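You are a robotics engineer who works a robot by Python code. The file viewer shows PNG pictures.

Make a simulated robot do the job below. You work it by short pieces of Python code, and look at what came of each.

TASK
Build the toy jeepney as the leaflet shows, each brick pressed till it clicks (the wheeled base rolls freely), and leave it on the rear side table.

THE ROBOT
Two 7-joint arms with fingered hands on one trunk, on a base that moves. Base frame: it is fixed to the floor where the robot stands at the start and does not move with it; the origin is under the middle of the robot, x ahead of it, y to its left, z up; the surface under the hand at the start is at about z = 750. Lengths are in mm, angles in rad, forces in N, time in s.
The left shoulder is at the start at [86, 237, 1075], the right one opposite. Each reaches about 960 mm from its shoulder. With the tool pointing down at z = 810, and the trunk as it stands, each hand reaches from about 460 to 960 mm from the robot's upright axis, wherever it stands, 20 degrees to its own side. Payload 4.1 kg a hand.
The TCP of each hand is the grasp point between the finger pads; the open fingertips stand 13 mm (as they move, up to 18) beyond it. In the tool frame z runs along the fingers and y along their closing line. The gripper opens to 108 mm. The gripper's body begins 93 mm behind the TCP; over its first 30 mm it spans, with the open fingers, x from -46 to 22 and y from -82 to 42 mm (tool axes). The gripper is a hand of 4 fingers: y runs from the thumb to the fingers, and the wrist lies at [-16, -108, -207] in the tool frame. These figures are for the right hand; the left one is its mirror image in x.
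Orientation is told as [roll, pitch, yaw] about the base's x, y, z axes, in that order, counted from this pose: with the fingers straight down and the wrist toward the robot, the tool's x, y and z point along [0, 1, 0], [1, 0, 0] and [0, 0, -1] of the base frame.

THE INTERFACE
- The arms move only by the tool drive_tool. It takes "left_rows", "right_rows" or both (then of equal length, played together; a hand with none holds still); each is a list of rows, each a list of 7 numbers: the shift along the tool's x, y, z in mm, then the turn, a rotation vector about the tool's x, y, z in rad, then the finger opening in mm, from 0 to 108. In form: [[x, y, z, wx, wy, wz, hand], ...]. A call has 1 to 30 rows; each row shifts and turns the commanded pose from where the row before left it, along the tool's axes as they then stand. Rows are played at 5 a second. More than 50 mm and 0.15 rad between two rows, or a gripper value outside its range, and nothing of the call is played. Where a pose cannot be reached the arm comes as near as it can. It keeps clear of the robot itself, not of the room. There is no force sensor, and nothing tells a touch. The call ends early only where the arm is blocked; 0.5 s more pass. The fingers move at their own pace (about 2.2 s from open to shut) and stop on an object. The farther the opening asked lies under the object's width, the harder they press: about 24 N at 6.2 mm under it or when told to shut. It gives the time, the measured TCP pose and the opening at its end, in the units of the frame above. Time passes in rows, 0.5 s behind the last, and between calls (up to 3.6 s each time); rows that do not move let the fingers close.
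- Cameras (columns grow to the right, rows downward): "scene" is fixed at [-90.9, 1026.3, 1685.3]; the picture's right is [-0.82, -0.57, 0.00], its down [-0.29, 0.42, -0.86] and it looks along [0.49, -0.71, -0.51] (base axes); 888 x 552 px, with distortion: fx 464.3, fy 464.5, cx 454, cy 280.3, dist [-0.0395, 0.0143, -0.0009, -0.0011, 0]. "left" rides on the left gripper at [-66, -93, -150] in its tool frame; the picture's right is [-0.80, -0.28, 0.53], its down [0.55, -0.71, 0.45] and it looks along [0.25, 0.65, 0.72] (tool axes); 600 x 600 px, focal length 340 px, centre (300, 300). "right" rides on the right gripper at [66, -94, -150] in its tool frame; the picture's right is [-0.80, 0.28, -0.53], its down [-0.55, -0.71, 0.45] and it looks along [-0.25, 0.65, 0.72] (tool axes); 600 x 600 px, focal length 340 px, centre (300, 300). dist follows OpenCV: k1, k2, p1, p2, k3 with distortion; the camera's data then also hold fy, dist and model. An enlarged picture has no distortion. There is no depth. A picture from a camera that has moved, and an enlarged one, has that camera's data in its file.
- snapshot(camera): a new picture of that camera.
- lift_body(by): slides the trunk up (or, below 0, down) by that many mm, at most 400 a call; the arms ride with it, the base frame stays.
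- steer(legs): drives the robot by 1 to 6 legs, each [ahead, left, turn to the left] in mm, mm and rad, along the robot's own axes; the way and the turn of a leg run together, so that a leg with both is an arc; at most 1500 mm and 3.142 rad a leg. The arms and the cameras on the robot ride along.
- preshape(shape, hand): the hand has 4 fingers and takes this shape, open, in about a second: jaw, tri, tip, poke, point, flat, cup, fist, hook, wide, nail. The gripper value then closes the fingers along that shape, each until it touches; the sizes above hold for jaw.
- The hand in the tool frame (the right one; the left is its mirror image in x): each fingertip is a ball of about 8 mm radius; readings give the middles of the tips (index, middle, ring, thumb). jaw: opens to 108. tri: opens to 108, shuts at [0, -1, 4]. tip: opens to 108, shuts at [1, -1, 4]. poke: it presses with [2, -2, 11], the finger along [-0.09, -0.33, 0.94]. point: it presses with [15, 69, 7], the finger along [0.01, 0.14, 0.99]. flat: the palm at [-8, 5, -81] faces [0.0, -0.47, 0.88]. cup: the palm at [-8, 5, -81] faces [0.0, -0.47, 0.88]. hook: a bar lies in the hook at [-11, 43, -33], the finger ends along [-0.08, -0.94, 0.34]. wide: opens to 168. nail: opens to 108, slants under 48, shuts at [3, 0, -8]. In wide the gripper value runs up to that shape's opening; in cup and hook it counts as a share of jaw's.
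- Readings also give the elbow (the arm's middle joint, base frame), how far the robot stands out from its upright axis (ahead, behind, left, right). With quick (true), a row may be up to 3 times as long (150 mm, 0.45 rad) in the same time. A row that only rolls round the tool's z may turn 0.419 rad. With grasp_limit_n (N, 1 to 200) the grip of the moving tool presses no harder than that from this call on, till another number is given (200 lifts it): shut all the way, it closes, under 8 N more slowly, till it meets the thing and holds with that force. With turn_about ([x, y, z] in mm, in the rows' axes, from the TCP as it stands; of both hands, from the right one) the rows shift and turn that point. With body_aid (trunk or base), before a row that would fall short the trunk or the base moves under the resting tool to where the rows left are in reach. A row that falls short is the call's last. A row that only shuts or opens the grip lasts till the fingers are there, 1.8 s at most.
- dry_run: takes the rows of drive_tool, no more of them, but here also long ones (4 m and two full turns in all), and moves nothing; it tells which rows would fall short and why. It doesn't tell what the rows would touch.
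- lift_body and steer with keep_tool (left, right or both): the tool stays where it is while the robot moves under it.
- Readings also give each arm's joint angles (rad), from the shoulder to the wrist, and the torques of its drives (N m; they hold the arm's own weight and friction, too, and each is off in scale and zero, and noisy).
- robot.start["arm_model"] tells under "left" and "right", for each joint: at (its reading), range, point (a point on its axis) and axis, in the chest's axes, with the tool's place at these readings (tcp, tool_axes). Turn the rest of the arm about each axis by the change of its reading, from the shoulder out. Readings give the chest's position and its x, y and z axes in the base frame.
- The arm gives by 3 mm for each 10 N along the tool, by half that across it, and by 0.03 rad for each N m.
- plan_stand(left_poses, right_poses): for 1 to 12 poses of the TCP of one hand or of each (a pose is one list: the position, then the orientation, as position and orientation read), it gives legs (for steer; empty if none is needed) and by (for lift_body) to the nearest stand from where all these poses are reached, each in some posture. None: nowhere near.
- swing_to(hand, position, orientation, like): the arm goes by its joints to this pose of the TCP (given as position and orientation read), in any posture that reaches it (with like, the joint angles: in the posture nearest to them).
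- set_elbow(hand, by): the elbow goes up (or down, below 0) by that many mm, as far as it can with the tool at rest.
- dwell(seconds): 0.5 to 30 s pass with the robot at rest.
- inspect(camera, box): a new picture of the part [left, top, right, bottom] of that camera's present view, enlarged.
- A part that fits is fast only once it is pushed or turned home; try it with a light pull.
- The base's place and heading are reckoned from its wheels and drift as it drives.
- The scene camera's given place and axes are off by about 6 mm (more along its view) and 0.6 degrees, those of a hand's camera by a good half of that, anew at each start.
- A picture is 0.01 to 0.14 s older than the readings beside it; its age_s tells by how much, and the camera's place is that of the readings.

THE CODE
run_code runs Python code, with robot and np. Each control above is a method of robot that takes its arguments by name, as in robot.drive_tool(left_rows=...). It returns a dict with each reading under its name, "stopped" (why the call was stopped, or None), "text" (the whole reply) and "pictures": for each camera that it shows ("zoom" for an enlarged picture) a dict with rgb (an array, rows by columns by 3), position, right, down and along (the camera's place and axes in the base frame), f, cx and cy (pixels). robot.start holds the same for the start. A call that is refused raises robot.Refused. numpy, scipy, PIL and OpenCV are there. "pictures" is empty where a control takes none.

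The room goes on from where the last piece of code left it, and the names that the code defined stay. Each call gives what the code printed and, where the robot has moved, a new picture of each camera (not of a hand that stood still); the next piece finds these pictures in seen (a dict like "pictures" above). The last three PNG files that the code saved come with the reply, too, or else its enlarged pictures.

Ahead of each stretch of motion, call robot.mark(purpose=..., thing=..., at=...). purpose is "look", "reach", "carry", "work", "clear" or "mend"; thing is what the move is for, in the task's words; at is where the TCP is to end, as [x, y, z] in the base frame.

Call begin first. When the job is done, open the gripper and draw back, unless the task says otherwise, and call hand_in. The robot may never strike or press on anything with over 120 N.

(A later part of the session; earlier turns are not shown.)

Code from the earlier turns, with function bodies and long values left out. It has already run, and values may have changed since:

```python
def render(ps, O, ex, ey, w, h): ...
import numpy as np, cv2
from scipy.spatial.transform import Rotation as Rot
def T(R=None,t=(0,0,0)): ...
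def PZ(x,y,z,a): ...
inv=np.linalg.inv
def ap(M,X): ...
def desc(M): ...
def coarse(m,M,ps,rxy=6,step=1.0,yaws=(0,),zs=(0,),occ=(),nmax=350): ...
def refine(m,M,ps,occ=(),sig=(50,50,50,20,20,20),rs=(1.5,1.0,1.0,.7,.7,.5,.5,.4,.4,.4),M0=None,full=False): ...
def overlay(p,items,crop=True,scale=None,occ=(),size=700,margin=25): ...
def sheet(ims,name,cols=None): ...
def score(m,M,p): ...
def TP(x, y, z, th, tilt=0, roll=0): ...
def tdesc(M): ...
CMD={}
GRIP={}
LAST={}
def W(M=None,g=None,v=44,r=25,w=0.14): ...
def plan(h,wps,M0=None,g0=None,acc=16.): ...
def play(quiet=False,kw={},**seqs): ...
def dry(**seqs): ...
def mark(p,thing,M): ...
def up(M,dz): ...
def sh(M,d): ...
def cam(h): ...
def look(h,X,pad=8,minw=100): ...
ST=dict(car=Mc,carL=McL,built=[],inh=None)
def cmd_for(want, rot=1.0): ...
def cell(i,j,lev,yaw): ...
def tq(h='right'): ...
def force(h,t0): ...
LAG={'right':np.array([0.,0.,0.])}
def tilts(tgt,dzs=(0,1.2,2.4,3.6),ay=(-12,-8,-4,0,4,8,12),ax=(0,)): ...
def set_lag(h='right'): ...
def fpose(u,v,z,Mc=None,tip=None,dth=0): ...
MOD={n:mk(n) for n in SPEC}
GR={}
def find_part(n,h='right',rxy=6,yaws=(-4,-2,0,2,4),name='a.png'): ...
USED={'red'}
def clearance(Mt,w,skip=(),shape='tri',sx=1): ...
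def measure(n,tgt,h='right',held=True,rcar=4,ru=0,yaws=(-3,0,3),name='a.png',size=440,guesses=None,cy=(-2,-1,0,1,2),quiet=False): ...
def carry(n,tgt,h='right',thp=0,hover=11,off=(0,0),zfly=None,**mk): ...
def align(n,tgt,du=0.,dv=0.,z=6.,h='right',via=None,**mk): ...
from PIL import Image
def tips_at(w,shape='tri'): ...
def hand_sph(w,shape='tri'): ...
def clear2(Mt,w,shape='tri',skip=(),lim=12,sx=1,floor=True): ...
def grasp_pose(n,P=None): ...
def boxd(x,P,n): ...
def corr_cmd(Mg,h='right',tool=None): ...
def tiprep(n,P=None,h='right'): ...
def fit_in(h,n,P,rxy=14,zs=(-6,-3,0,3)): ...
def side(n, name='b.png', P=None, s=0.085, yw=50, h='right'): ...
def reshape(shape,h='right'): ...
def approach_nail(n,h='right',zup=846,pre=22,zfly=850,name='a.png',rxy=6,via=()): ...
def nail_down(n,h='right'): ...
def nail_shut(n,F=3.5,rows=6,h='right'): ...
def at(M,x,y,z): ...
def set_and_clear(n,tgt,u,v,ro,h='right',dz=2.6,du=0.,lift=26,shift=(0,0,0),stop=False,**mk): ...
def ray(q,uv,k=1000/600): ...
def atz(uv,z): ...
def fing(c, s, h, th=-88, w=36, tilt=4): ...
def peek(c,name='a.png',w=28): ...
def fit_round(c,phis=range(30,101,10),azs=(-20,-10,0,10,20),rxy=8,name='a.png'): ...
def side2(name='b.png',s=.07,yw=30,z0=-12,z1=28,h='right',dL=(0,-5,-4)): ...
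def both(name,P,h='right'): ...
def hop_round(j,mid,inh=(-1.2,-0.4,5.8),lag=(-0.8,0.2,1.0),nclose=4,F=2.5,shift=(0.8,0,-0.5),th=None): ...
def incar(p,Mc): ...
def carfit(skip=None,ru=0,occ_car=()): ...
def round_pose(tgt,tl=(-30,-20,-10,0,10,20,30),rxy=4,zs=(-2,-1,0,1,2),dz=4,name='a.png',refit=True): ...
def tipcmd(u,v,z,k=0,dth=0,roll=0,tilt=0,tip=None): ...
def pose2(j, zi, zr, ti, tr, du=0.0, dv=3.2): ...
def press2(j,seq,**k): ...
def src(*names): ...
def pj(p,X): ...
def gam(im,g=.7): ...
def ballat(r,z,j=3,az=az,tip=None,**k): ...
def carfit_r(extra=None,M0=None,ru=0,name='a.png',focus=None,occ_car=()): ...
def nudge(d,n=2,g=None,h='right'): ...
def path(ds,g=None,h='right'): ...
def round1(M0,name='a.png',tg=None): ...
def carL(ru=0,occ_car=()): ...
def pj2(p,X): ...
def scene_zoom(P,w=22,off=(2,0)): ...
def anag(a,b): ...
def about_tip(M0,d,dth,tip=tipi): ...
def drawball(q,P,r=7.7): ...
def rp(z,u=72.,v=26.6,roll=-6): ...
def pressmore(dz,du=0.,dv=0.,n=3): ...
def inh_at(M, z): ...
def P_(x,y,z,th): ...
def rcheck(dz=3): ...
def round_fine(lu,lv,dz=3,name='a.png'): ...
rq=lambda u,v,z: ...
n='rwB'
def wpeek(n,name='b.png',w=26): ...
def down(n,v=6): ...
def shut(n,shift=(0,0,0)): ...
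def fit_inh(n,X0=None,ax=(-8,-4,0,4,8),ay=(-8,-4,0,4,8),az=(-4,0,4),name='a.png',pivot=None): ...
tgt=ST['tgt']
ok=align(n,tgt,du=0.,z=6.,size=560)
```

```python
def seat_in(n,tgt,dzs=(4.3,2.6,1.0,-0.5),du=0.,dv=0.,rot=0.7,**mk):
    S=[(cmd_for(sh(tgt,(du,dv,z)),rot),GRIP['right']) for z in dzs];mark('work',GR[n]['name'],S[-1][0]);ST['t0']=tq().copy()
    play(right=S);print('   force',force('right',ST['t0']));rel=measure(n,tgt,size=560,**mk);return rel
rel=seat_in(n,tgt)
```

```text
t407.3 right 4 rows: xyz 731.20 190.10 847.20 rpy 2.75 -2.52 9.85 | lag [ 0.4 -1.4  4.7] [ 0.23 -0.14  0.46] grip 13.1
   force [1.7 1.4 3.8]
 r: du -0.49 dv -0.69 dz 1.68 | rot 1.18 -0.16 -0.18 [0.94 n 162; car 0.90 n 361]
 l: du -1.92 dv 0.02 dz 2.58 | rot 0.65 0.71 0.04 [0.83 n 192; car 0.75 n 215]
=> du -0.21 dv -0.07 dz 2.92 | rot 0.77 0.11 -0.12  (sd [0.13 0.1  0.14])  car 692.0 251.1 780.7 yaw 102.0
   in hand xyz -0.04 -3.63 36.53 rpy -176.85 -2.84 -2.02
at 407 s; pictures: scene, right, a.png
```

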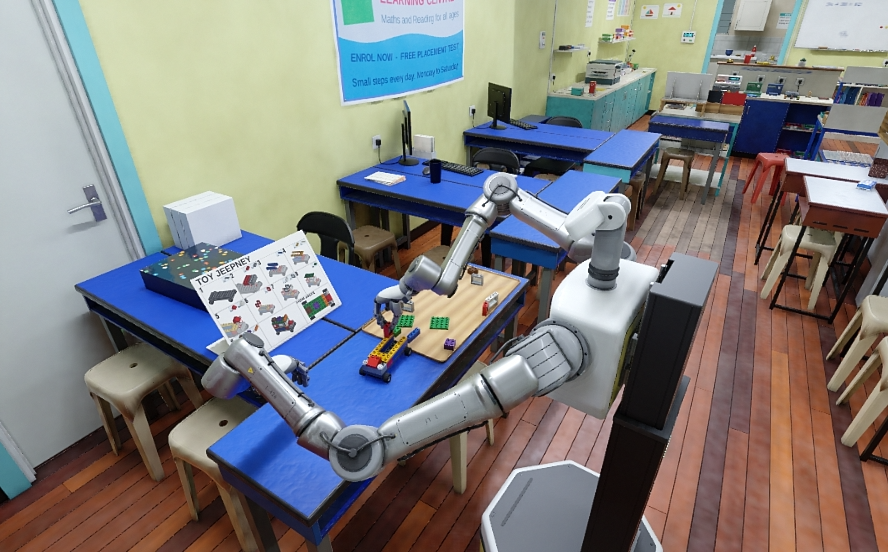

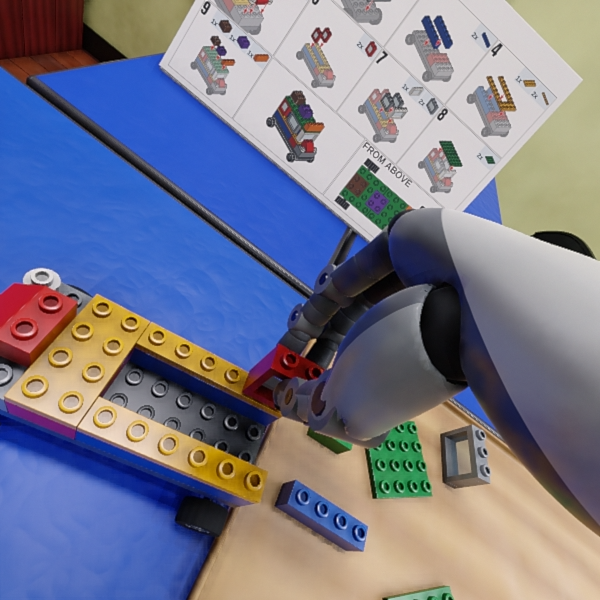

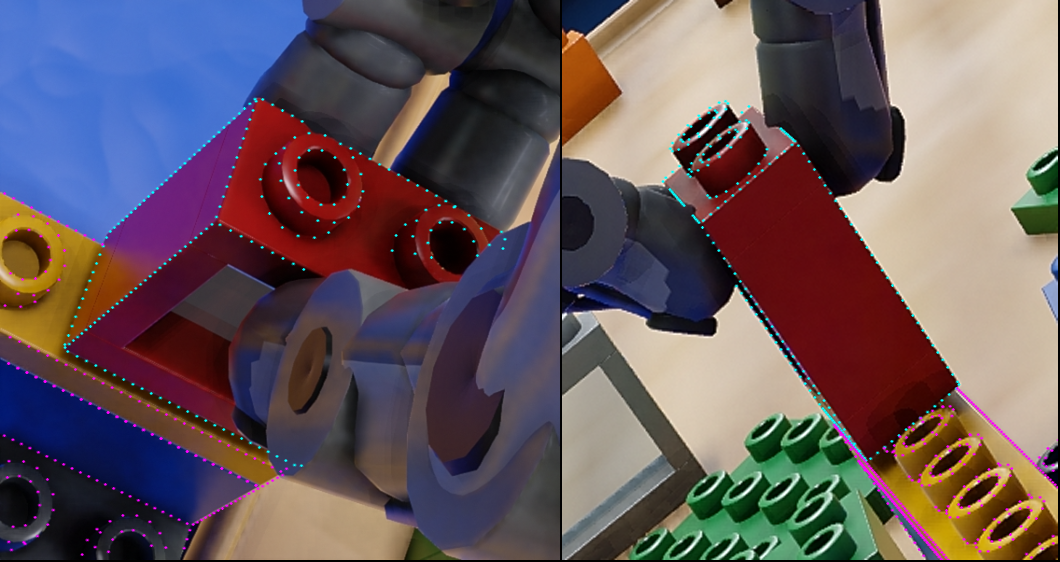

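```python
def push_in(n,tgt,dz,k=4,du=0.,dv=0.,**mk):
    mark('work',GR[n]['name'],up(CMD['right'],-dz));path([(du/k,dv/k,-dz/k)]*k);print('   force',force('right',ST['t0']));return measure(n,tgt,size=560,**mk)
rel=push_in(n,tgt,7.5,dv=0.7)
```

```text
t408.6 right 4 rows: xyz 729.90 190.90 840.60 rpy 2.52 -2.64 9.85 | lag [-0.2 -0.4  5.6] [ 0.03 -0.29  0.45] grip 14.0
   force [-0.2  0.4  7.1]
 r: du -1.08 dv -5.80 dz -3.26 | rot 3.21 -0.59 2.09 [0.95 n 146; car 0.90 n 324]
 l: du -0.38 dv -3.80 dz -1.55 | rot 3.86 -1.03 1.71 [0.41 n 213; car 0.72 n 218]
=> du -1.08 dv -5.80 dz -3.26 | rot 3.21 -0.59 2.09  (sd [0.6  1.58 1.69])  car 689.5 252.5 782.5 yaw 99.7
   in hand xyz 0.92 -3.59 29.48 rpy -174.71 -2.63 -2.01
at 409 s; pictures: scene, right, a.png
```

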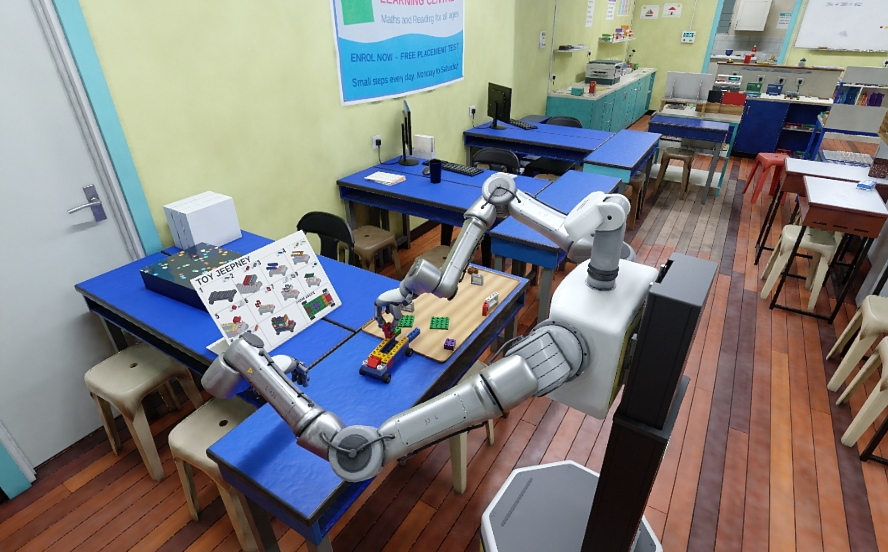

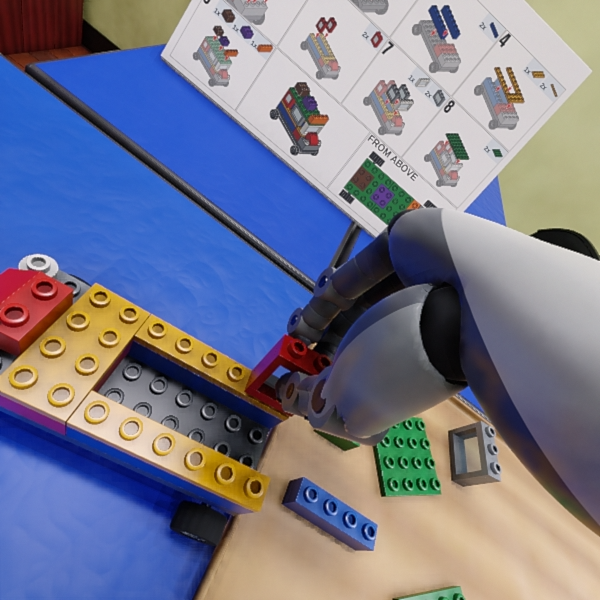

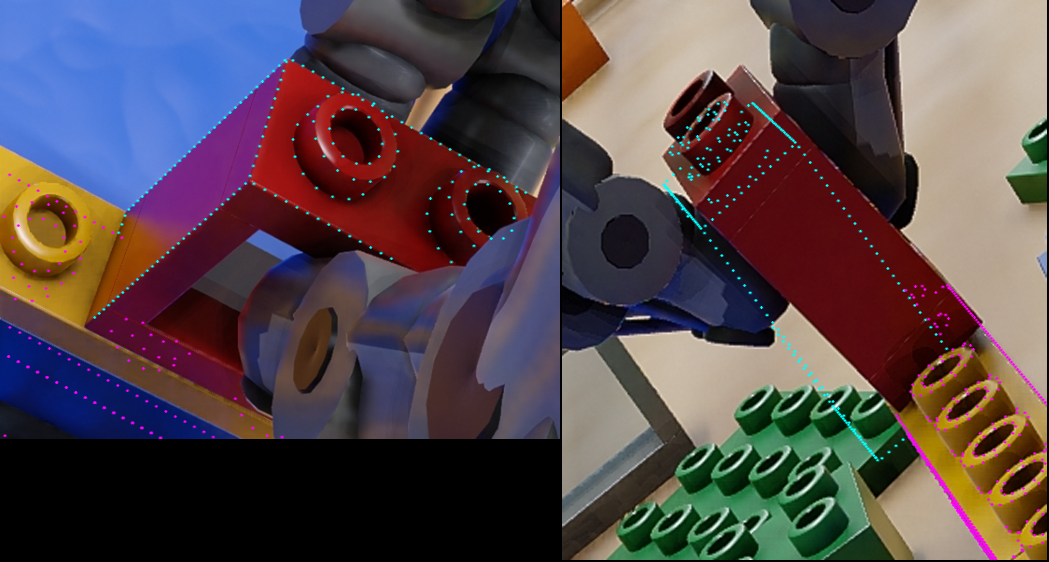

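```python
ST['car']=PZ(690,251,781,100);ST['carL']=PZ(689.5,247.5,779,99.8)
gs=tilts(tgt,(0.5,1.5,2.5,3.5),(-4,0,4),np.arange(-18,19,3))
rel=measure(n,tgt,held=False,guesses=gs,size=560,ru=0)
print(LAST['right_fingertips'],LAST['right_gripper_width'])
```

```text
r: du -0.26 dv -0.14 dz 0.83 | rot 10.84 0.01 0.05 [0.97 n 167; car 0.91 n 321]
 l: du -1.17 dv 0.03 dz 1.42 | rot 9.87 0.86 0.85 [0.85 n 210; car 0.70 n 218]
=> du -0.10 dv 0.10 dz 1.58 | rot 10.15 0.18 0.49  (sd [0.13 0.09 0.14])  car 689.5 252.5 782.5 yaw 99.7
   tips [[-58.9, -44.6, 50.0], [-77.4, -45.1, 50.0], [-67.3, -18.3, 50.7]]
[[8.4, 12.8, 3.4], [-10.1, 13.2, 2.3], [-27.2, -4.6, -71.3], [0.1, -13.5, 1.3]] 14.0
at 409 s; pictures: a.png
```

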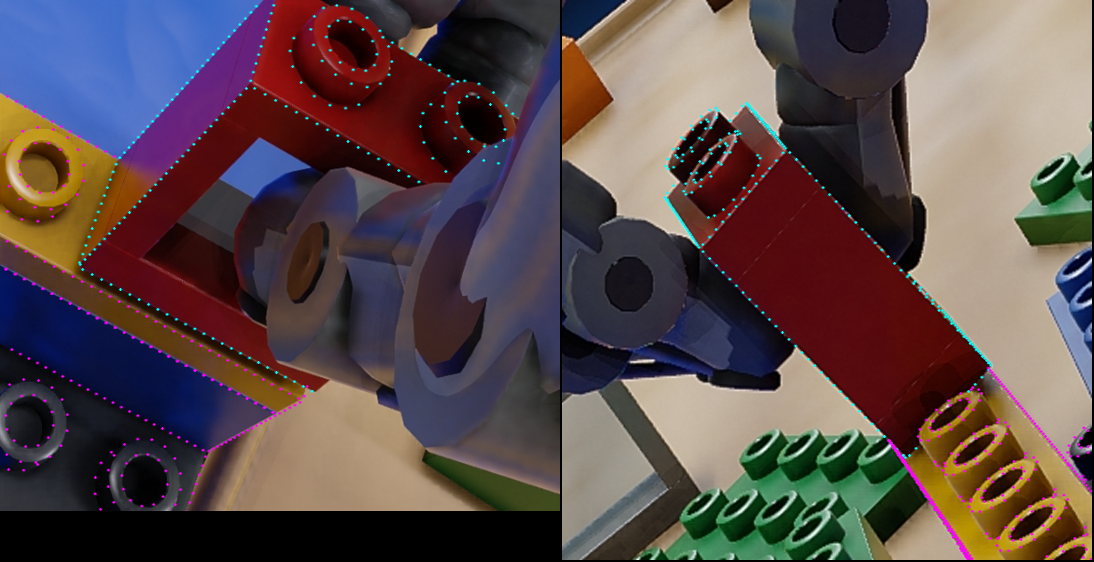

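```python
mark('mend','red window',sh(CMD['right'],ST['car'][:3,:3]@np.array([0,4.8,-1.])))
path([(0,1.6,-0.5),(0,1.6,-0.5),(0,1.6,0)]);print(force('right',ST['t0']))
gs=tilts(tgt,(0,0.7,1.5,2.5),(-3,0,3),np.arange(-12,13,2))
rel=measure(n,tgt,held=False,guesses=gs,size=560)
```

```text
t410.3 right 3 rows: xyz 724.70 191.60 834.70 rpy 2.52 -2.46 9.85 | lag [-0.7  1.1  0.7] [-0.   -0.12  0.45] grip 9.2
[1.5 0.  0.3]
 r: du -0.31 dv -0.32 dz 0.37 | rot 10.79 -0.09 0.11 [0.96 n 177; car 0.92 n 317]
 l: du -3.80 dv 0.14 dz 0.49 | rot 10.07 0.33 0.37 [0.82 n 184; car 0.75 n 153]
=> du -0.10 dv 0.14 dz 1.39 | rot 10.15 0.06 0.28  (sd [0.13 0.1  0.14])  car 685.5 251.9 782.2 yaw 97.7
   tips [[-58.4, -40.5, 50.3], [-76.0, -44.7, 48.3], [-67.9, -20.0, 50.3]]
at 410 s; pictures: scene, right, a.png
```

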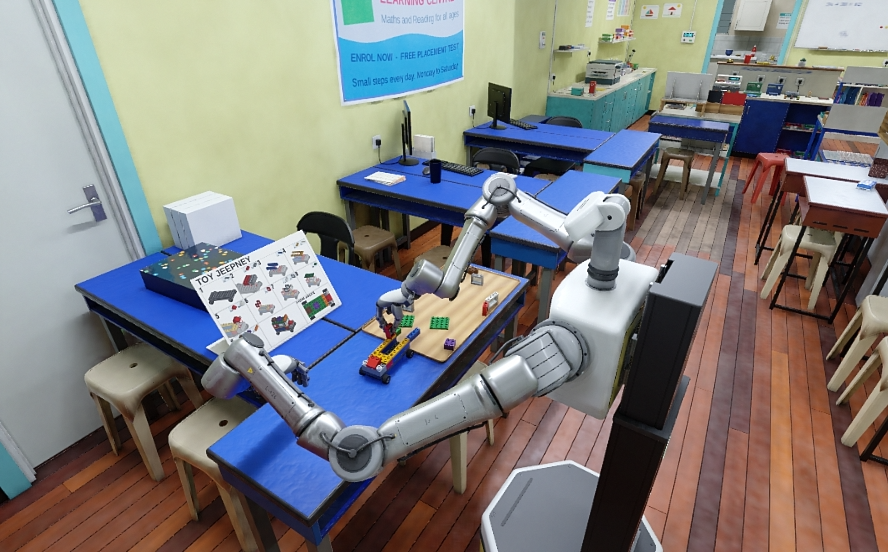

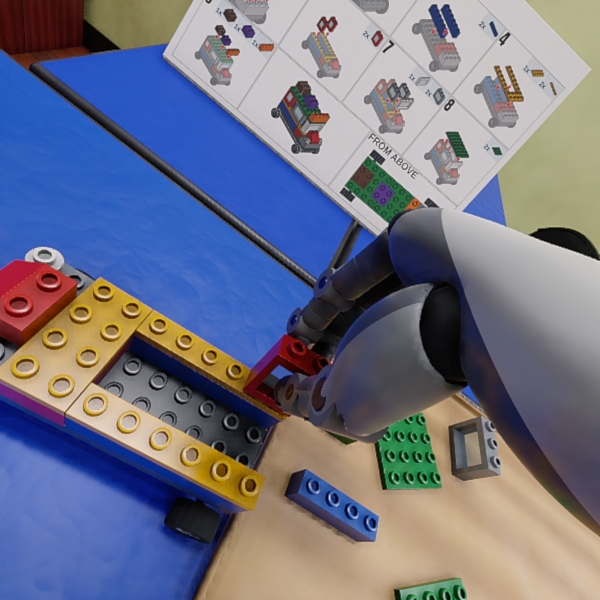

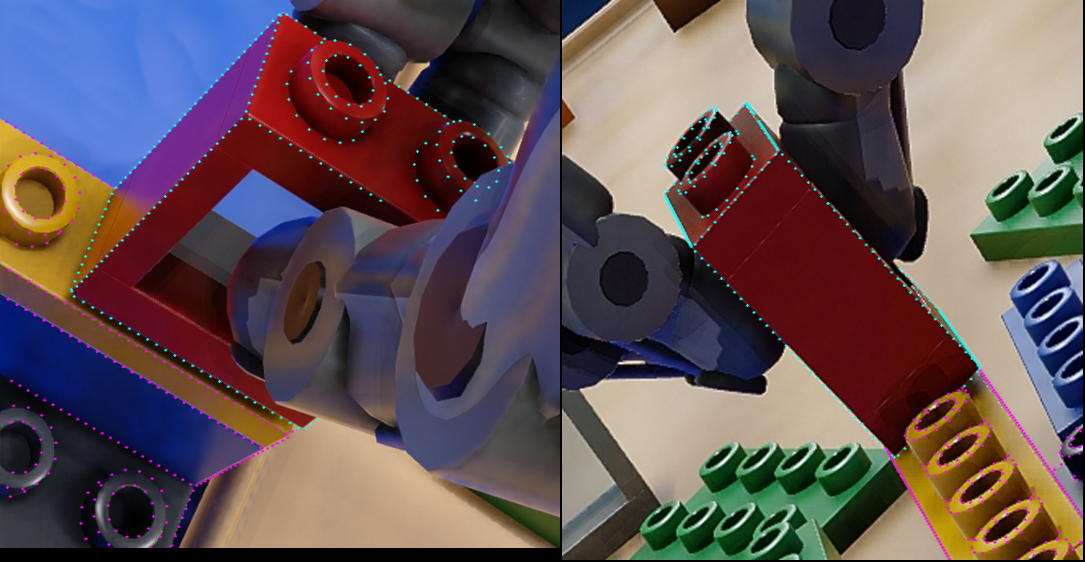

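```python
set_lag();print(LAG);LAG['right']=np.array([-0.8,0.,1.3])
M0=CMD['right'];A=fpose(-64,-26.8,69.6+9.5+4.5);mark('mend','red window',A)
s=[(M0,22),(M0,34),(up(M0,1),34),(up(M0,8),34)]
s+=plan('right',[W(up(M0,A[2,3]+5-M0[2,3]),36,v=12,r=3),W(up(A,2),70,v=16,r=0),W(A,70,v=5)],M0=s[-1][0],g0=34)
play(right=s,kw=dict(grasp_limit_n=200));ST['t0']=tq().copy()
rel=measure(n,tgt,held=False,guesses=gs,size=560);set_lag()
```

```text
{'right': array([ 0.07933634, -1.43468984,  1.88985957])}
t414.5 right 11 rows: xyz 679.80 186.50 870.00 rpy -0.29 -0.11 8.02 | lag [0.4 0.1 1.3] [-0.27 -0.15  0.37] grip 67.1
 r: du -0.45 dv -0.89 dz -0.36 | rot 10.35 -0.15 0.03 [0.96 n 204; car 0.87 n 528]
 l: du -4.15 dv 0.02 dz 0.12 | rot 9.74 -0.12 0.41 [0.82 n 225; car 0.75 n 151]
=> du 0.01 dv -0.01 dz 1.18 | rot 9.71 -0.08 0.49  (sd [0.12 0.1  0.14])  car 686.5 253.0 781.3 yaw 97.4
   tips [[-55.6, -27.7, 85.3], [-74.3, -28.4, 84.9], [-69.7, 55.3, 85.8]]
at 415 s; pictures: scene, right, a.png
```

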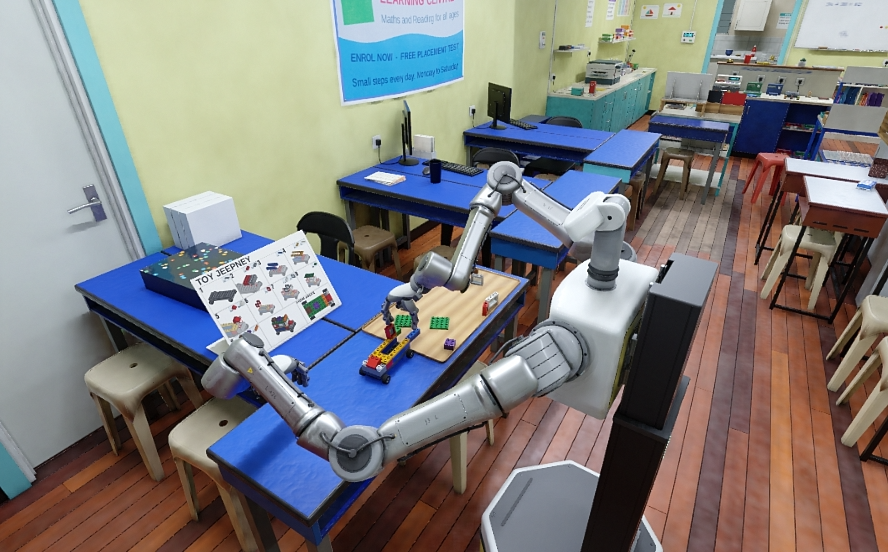

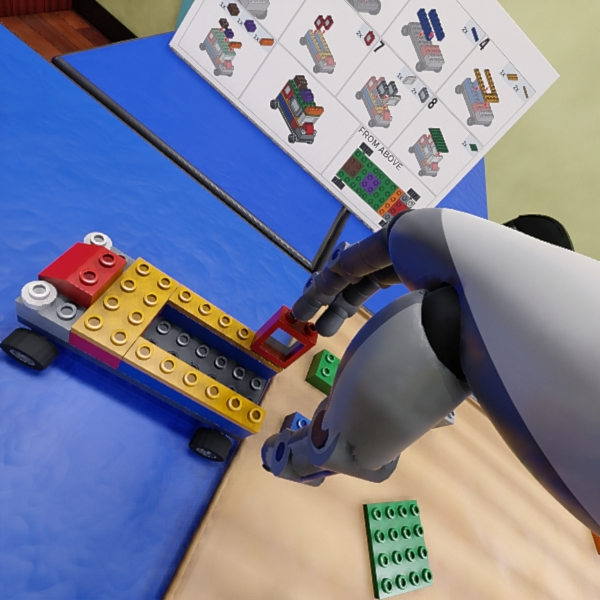

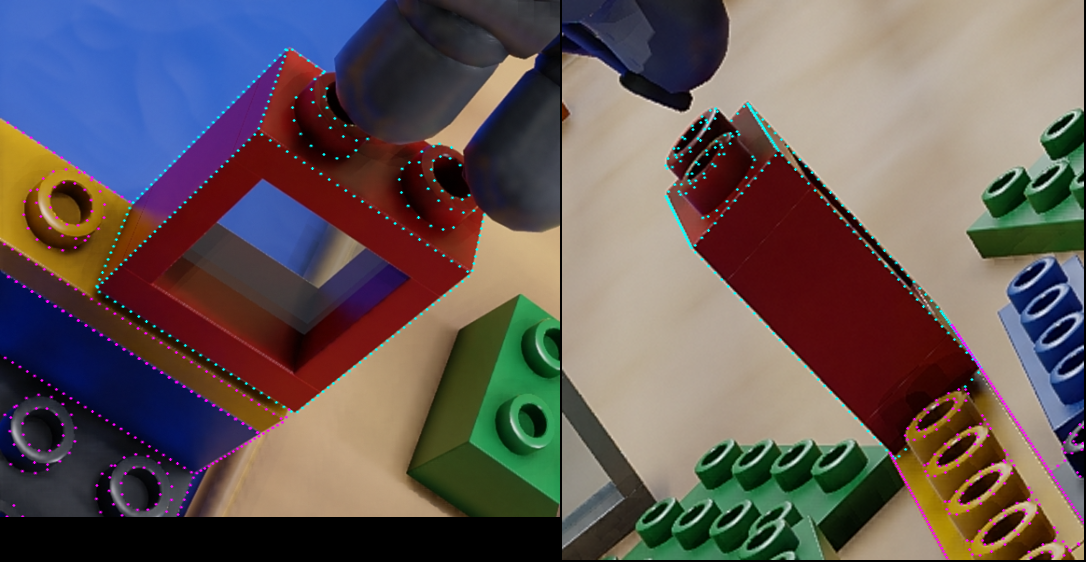

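```python
S=[(fpose(-63.6,v,z),70) for v,z in[(-27,81),(-27,77.5),(-26.6,74.5),(-25.4,72.8),(-24,71.6),(-22.6,70.6),(-21.4,69.8),(-20.6,69.2)]]
mark('work','red window',S[-1][0]);play(right=S);print(force('right',ST['t0']))
rel=measure(n,tgt,held=False,guesses=[tgt]+gs,size=560)
```

```text
t416.4 right 8 rows: xyz 671.30 188.70 861.30 rpy 0.29 -1.26 7.73 | lag [-0.1  1.3  7.9] [ 0.45 -1.21  0.34] grip 69.9
[-1.   3.1 17.3]
 r: du -0.66 dv -1.76 dz -1.33 | rot 0.33 1.38 0.20 [0.98 n 128; car 0.89 n 539]
 l: du -3.24 dv -0.25 dz -1.80 | rot 0.26 1.15 0.98 [0.77 n 149; car 0.75 n 163]
=> du 0.02 dv -0.24 dz 0.02 | rot 0.40 1.37 0.82  (sd [0.14 0.17 0.25])  car 686.2 251.1 782.0 yaw 97.3
   tips [[-52.3, -19.2, 75.5], [-70.4, -20.6, 77.2], [-66.6, 64.6, 75.4]]
at 416 s; pictures: scene, right, a.png
```

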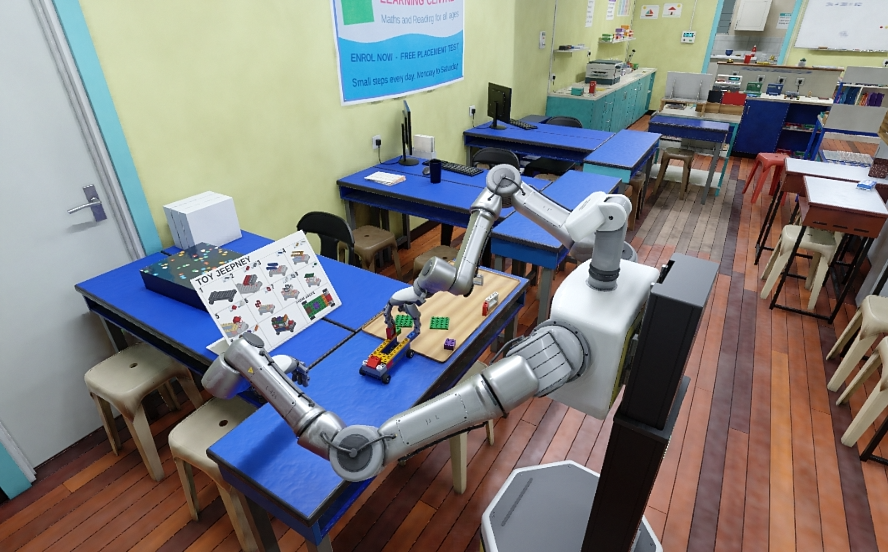

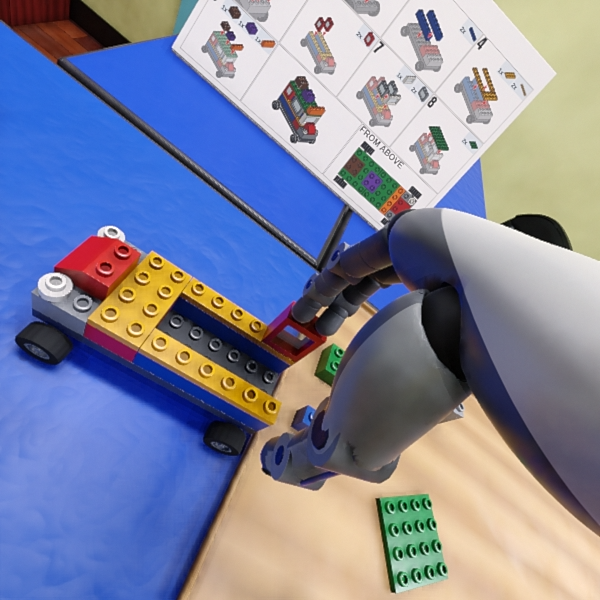

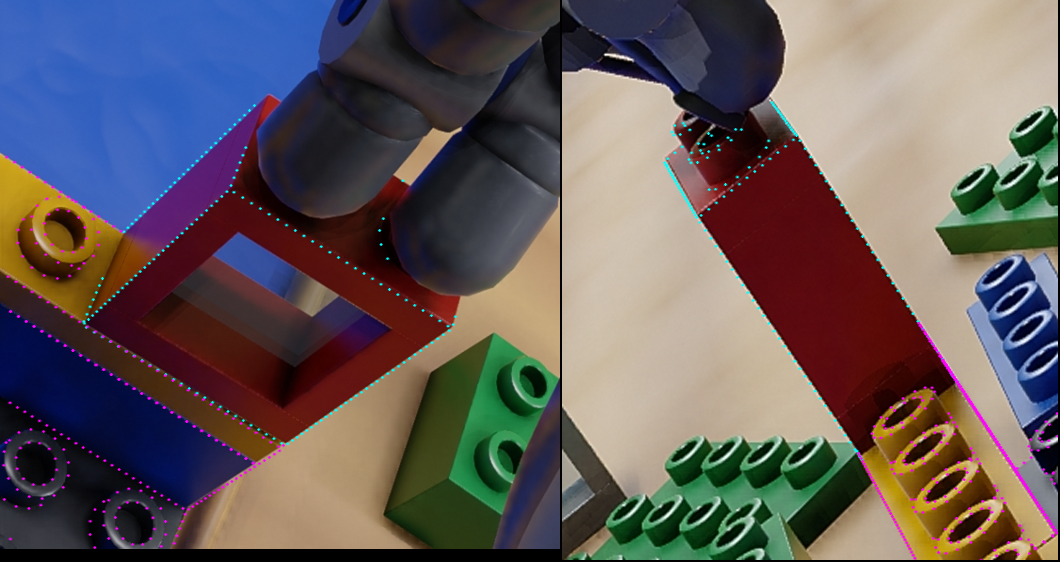

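```python
def joint(u0,u1,v,z,name='a.png',h='right',s=.06,dz=7):
    Mc=ST['car' if h=='right' else 'carL'];X=np.array([[a,v,c] for a in(u0,u1) for c in(z-dz,z+dz)])
    q=look(h,ap(Mc,X),1,minw=30);R_=Mc[:3,:3]
    im=render([q],ap(Mc,[u1,v,z+dz]),-R_[:,0]*s,-R_[:,2]*s,int((u1-u0)/s),int(2*dz/s));return gam(im,.55),gam(q['rgb'],.55)
a_,b_=joint(-86,-42,-16.2,25.6);Image.fromarray(a_).save('a.png');Image.fromarray(b_).save('b.png')
```

```text
at 416 s; pictures: a.png, b.png
```

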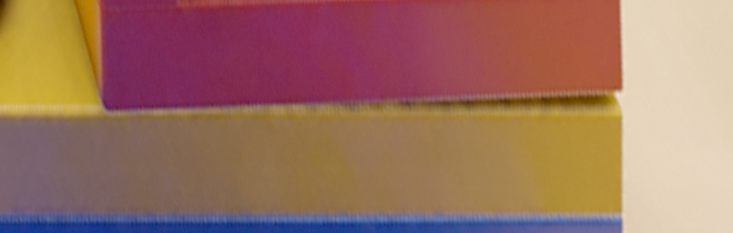

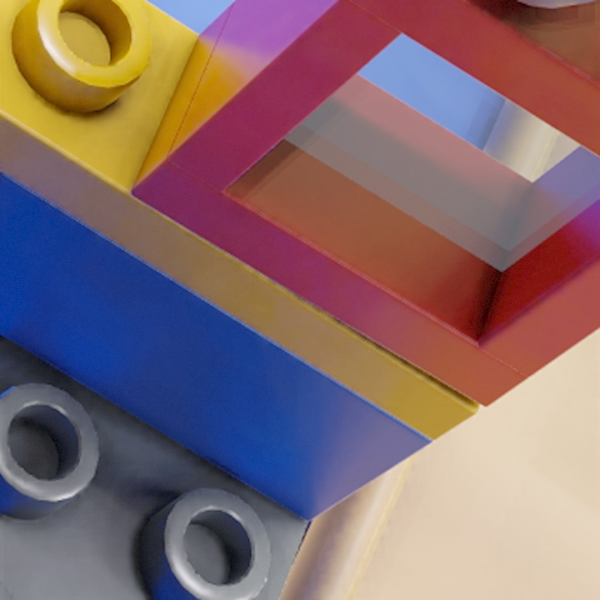

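```python
def roll_about(M0,deg,d=(0,0,0),pt=(0,42.3,13)):
    N=M0@T(t=pt)@T(Rot.from_euler('y',deg,degrees=True).as_matrix())@T(t=-np.array(pt));return sh(N,ST['car'][:3,:3]@np.array(d,float))
M0=CMD['right'];t_=roll_about(M0,3);print(np.round(ap(t_,[[9.5,42.3,13],[-9.5,42.3,13]])-ap(M0,[[9.5,42.3,13],[-9.5,42.3,13]]),2))
S=[(roll_about(M0,3.5*f,(-0.6*f,-0.9*f,-3*f)),70) for f in(.33,.66,1)]
mark('work','red window',S[-1][0]);play(right=S);print(force('right',ST['t0']))
rel=measure(n,tgt,held=False,guesses=[tgt]+gs,size=560,name='b.png')
a_,b_=joint(-86,-42,-16.2,25.6);Image.fromarray(a_).save('a.png')
```

```text
[[ 0.   -0.01  0.5 ]
 [-0.    0.01 -0.5 ]]
t417.5 right 3 rows: xyz 672.70 186.60 860.20 rpy 3.61 -1.49 8.02 | lag [0.3 0.5 9.8] [ 0.31 -1.46  0.63] grip 68.5
[-2.9  2.5 18.8]
 r: du -0.54 dv -1.65 dz -1.59 | rot 0.13 -0.02 0.27 [1.00 n 127; car 0.93 n 380]
 l: du -3.32 dv -0.24 dz -1.88 | rot 0.14 0.07 0.83 [0.83 n 148; car 0.77 n 162]
=> du -0.02 dv -0.24 dz -0.45 | rot 0.29 -0.04 0.78  (sd [0.14 0.17 0.23])  car 685.8 252.3 781.2 yaw 97.4
   tips [[-54.1, -19.4, 76.5], [-73.1, -20.6, 74.7], [-69.0, 64.1, 73.8]]
at 418 s; pictures: scene, right, b.png, a.png
```

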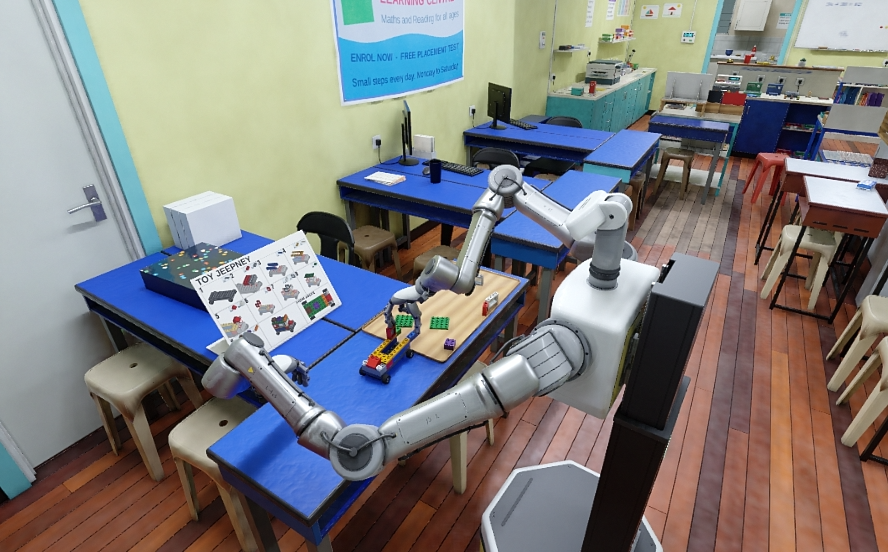

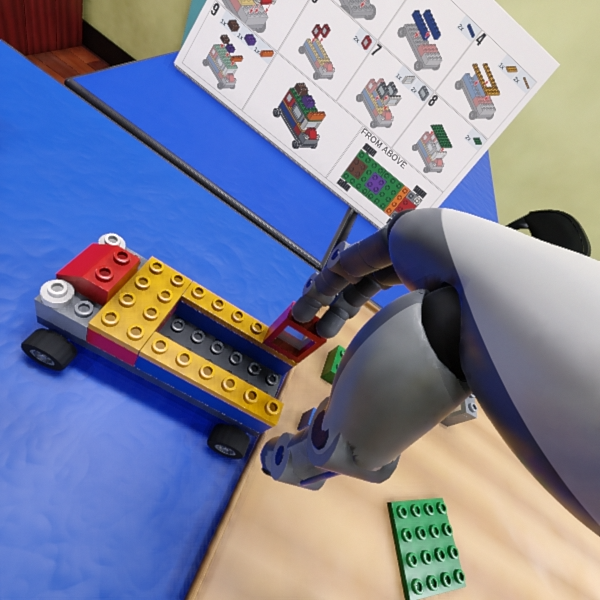

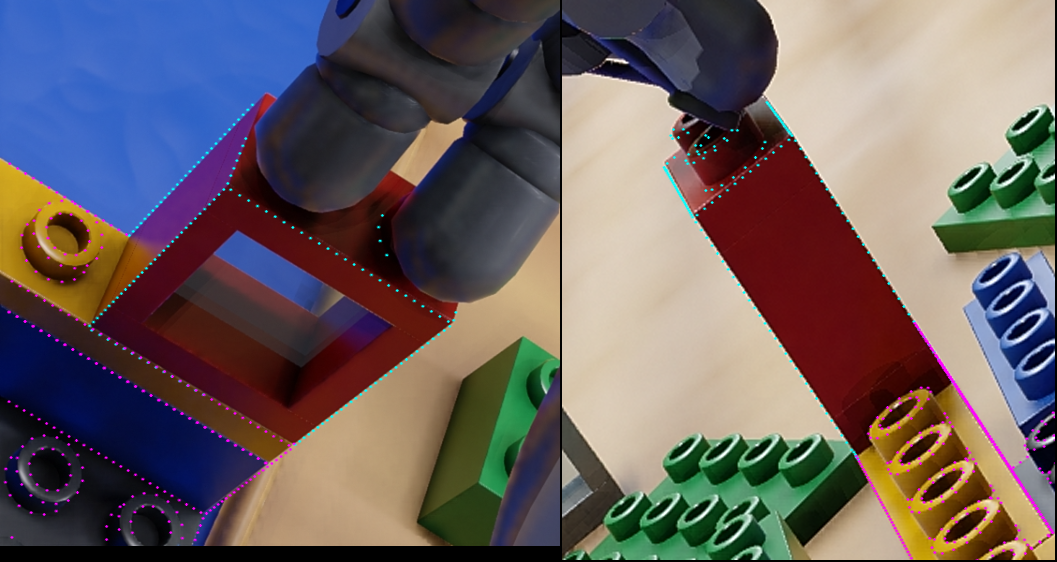

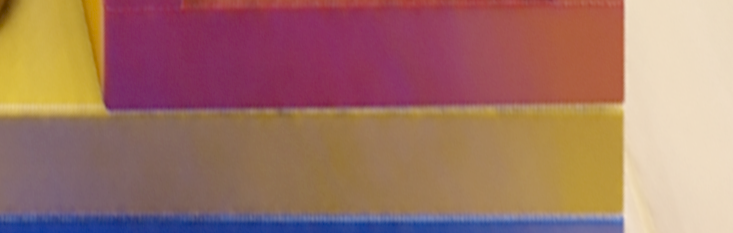

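```python
ST['built'].append(('rwB',tgt.copy()))
n='rwA';GR[n]=dict(name='red window',th=20,z=39.0,w=15.6,open=27,sq=6,shape='tri',off=(0,0.3))
Mg=grasp_pose(n);print(tdesc(Mg),clear2(Mg,27,'tri',(n,),14,floor=False),clearance(Mg,27,(n,),'tri'))
def plan_reach(n,zfly=878,pre=30,unload=(5,11,18),via=()):
    g=GR[n];Mg=grasp_pose(n);Mpre=up(Mg,pre);M0=CMD['right'];g0=GRIP['right']
    s1=[(up(M0,z),g0) for z in unload];Ms=s1[-1][0] if s1 else M0
    w=[W(up(Ms,max(zfly-Ms[2,3],10)),g0,v=20,r=10)]+list(via)+[W(up(Mpre,max(14,min(zfly,850)-Mpre[2,3])),g['open'],r=25),W(Mpre,g['open'],v=20)]
    s=s1+plan('right',w,M0=Ms,g0=g0);return s,Mg
s,Mg=plan_reach(n,zfly=880,via=[W(TP(640,40,875,14),50,r=40)])
print(len(s));print(dry(right=s+plan('right',[W(Mg,27,v=12)],M0=s[-1][0],g0=27))[:900])
```

```text
xyz 587.24 -147.89 791.00 rpy 0.00 0.00 20.05 {} []
15
every row is in reach
right fingertips at the last pose, as now bent (base frame): [[624.0, -126.0, 788.0], [631.0, -144.0, 788.0], [591.0, -177.0, 852.0], [550.0, -168.0, 789.0]]
at 418 s; pictures: scene
```

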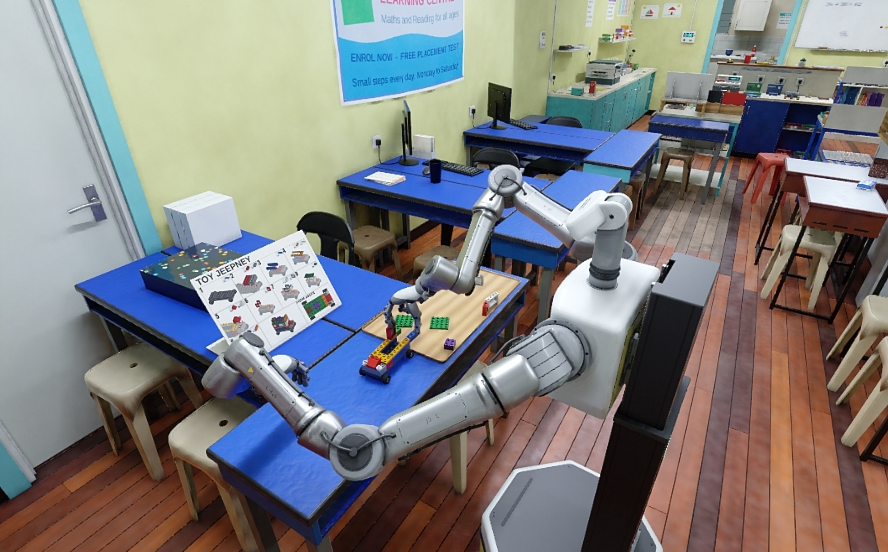

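```python
mark('reach','red window',Mg);play(right=s);print(LAST['right_fingertips'],LAST['right_joint angles'])
find_part(n,rxy=8)
```

```text
t421.6 right 15 rows: xyz 588.20 -146.60 822.40 rpy -0.06 -0.11 20.34 | lag [1.  1.3 1.4] [-0.01 -0.13  0.29] grip 27.9
[[9.5, 20.5, 4.4], [-8.5, 21.0, 3.6], [-27.2, -7.4, -59.7], [-1.1, -22.1, 3.9]] [1.7, 1.513, -2.231, 2.473, 0.384, -0.689, 1.548]
rwA xyz 587.35 -150.75 751.38 rpy 0.42 -0.06 110.11 inl 0.97 n 185 med 0.05 moved [ 0.4 -2.8 -0.6]
at 422 s; pictures: scene, right, a.png
```

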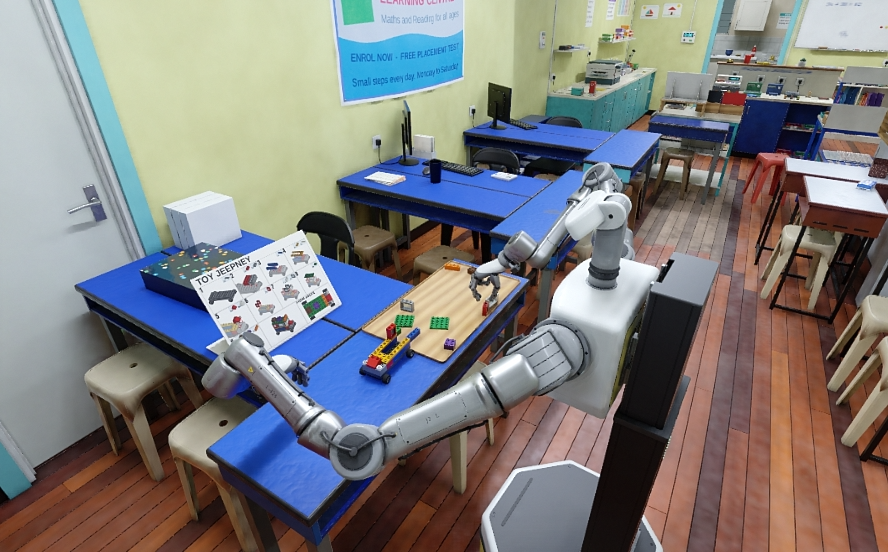

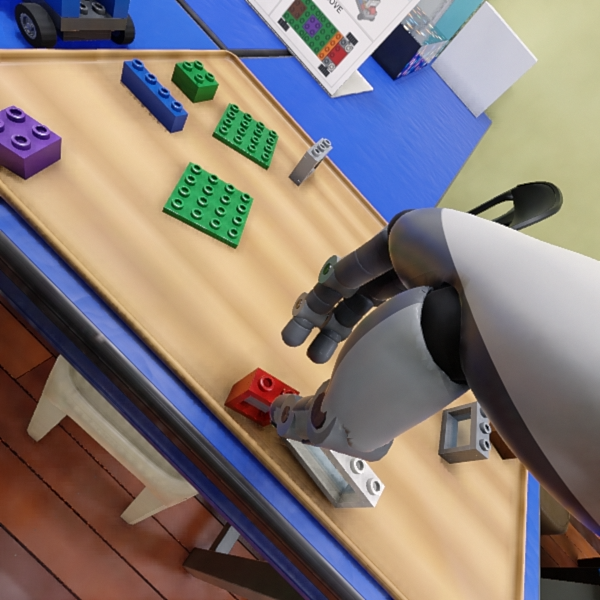

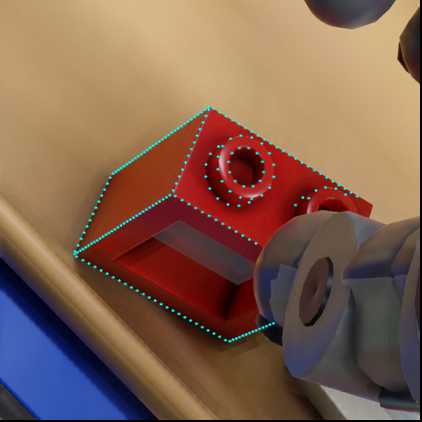

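```python
GR[n].update(z=39.4,off=(0.5,0.3));M=down(n)
```

```text
[]
t422.7 right 4 rows: xyz 587.50 -151.20 791.60 rpy 0.00 -0.11 20.34 | lag [ 2.  -0.7  1.5] [ 0.07 -0.19  0.48] grip 27.9
[ 4.2  3.1 -4.1]
in tool xyz 0.65 -0.51 39.10 rpy -179.53 0.00 0.37 inl 0.96 n 194 med 0.04 | z 753.0 tips [[9.5, 20.5, 4.4], [-8.5, 21.0, 3.6], [-27.2, -7.4, -59.7], [-1.1, -22.1, 3.9]]
   tips in part frame [[9.5, -19.3, 34.3], [-8.5, -19.9, 35.1], [-1.4, 23.2, 34.7]] tool [[9.5, 20.5, 4.4], [-8.5, 21.0, 3.6], [-1.1, -22.1, 3.9]]
at 423 s; pictures: scene, right, a.png
```

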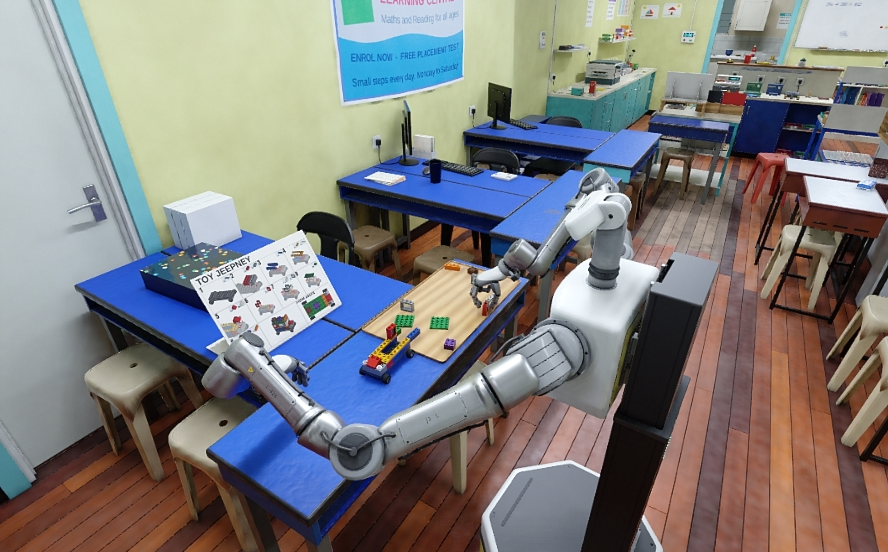

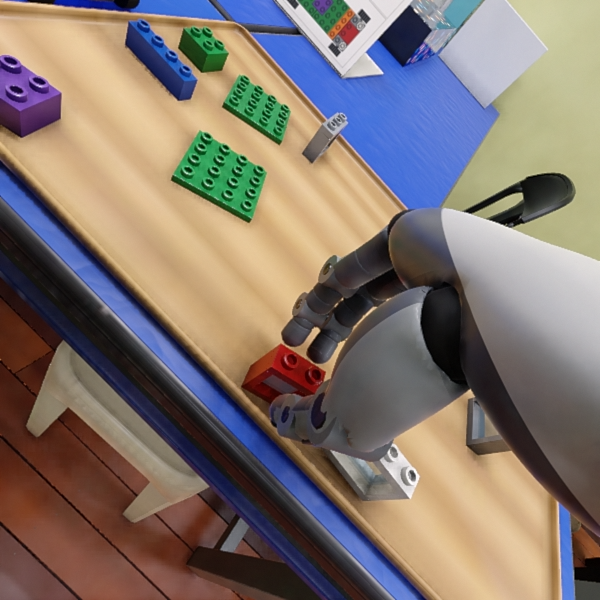

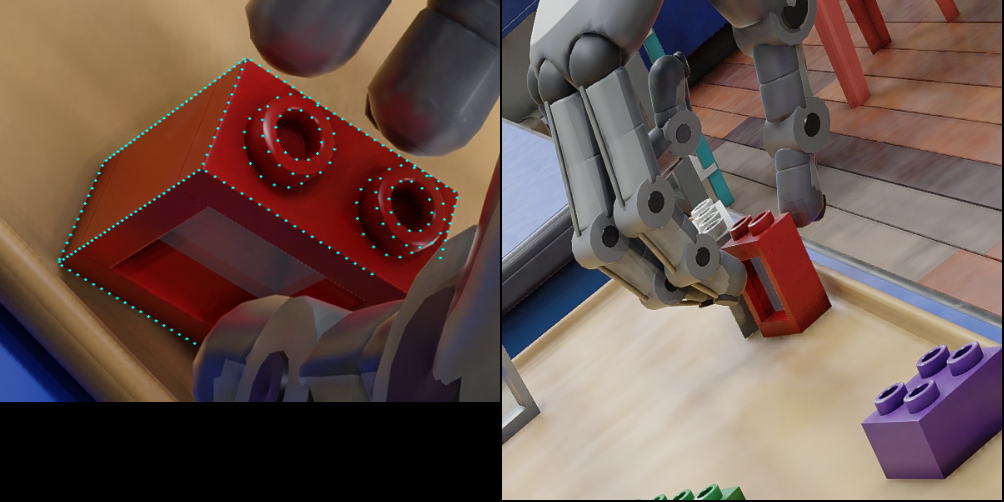

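```python
def shut(n,shift=(0,0,0)):
    g=GR[n];Mgc=CMD['right']@T(t=shift);gw=g['w']-g['sq'];g0=GRIP['right']
    play(right=[(Mgc,g0-3.5),(Mgc,(g0+gw)/2),(Mgc,gw+2),(Mgc,gw),(Mgc,gw)],kw=dict(grasp_limit_n=200))
    USED.add(n);return fit_inh(n,inv(cam('right')['tool'])@ST['pM'],ax=(-4,0,4),ay=(-4,0,4),az=(-3,0,3),name='b.png')
P=shut(n,(0,0,0))
X=ST['inh'];assert abs(X[2,3]-39)<2.5 and X[2,2]<-0.99
ST['car']=ST['Mc']=PZ(686.2,252.2,781.2,97.4)
rel=carry(n,cell(0.5,3,4,0),thp=0,hover=10,off=(0,0),zfly=866,size=560);tgt=ST['tgt']
```

```text
t424.8 right 5 rows: xyz 587.50 -151.20 792.10 rpy 0.00 -0.11 20.34 | lag [ 2.  -0.7  2. ] [ 0.07 -0.19  0.48] grip 16.0
in tool xyz 0.04 -0.55 39.45 rpy -175.08 -1.28 2.25 inl 0.98 n 152 med 0.04
   tips in part [[8.5, -12.2, 37.2], [-8.9, -12.1, 37.1], [0.3, 14.0, 36.2]]
t428.0 right 13 rows: xyz 667.40 183.00 857.70 rpy 0.92 -4.98 10.03 | lag [-0.5 -1.4  1.6] [-0.16 -0.05  0.35] grip 15.6
 r: du -0.87 dv 0.19 dz 9.12 | rot 0.12 1.38 0.99 [0.92 n 156; car 0.93 n 365]
 l: du -2.93 dv 1.38 dz 9.77 | rot -0.50 1.74 0.94 [0.84 n 169; car 0.76 n 168]
=> du -0.52 dv 1.10 dz 10.44 | rot -0.28 1.58 0.99  (sd [0.13 0.1  0.12])  car 686.9 251.3 781.9 yaw 97.4
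   in hand xyz -0.11 -2.16 39.71 rpy -175.21 -2.82 1.68
at 428 s; pictures: scene, right, b.png, a.png
```

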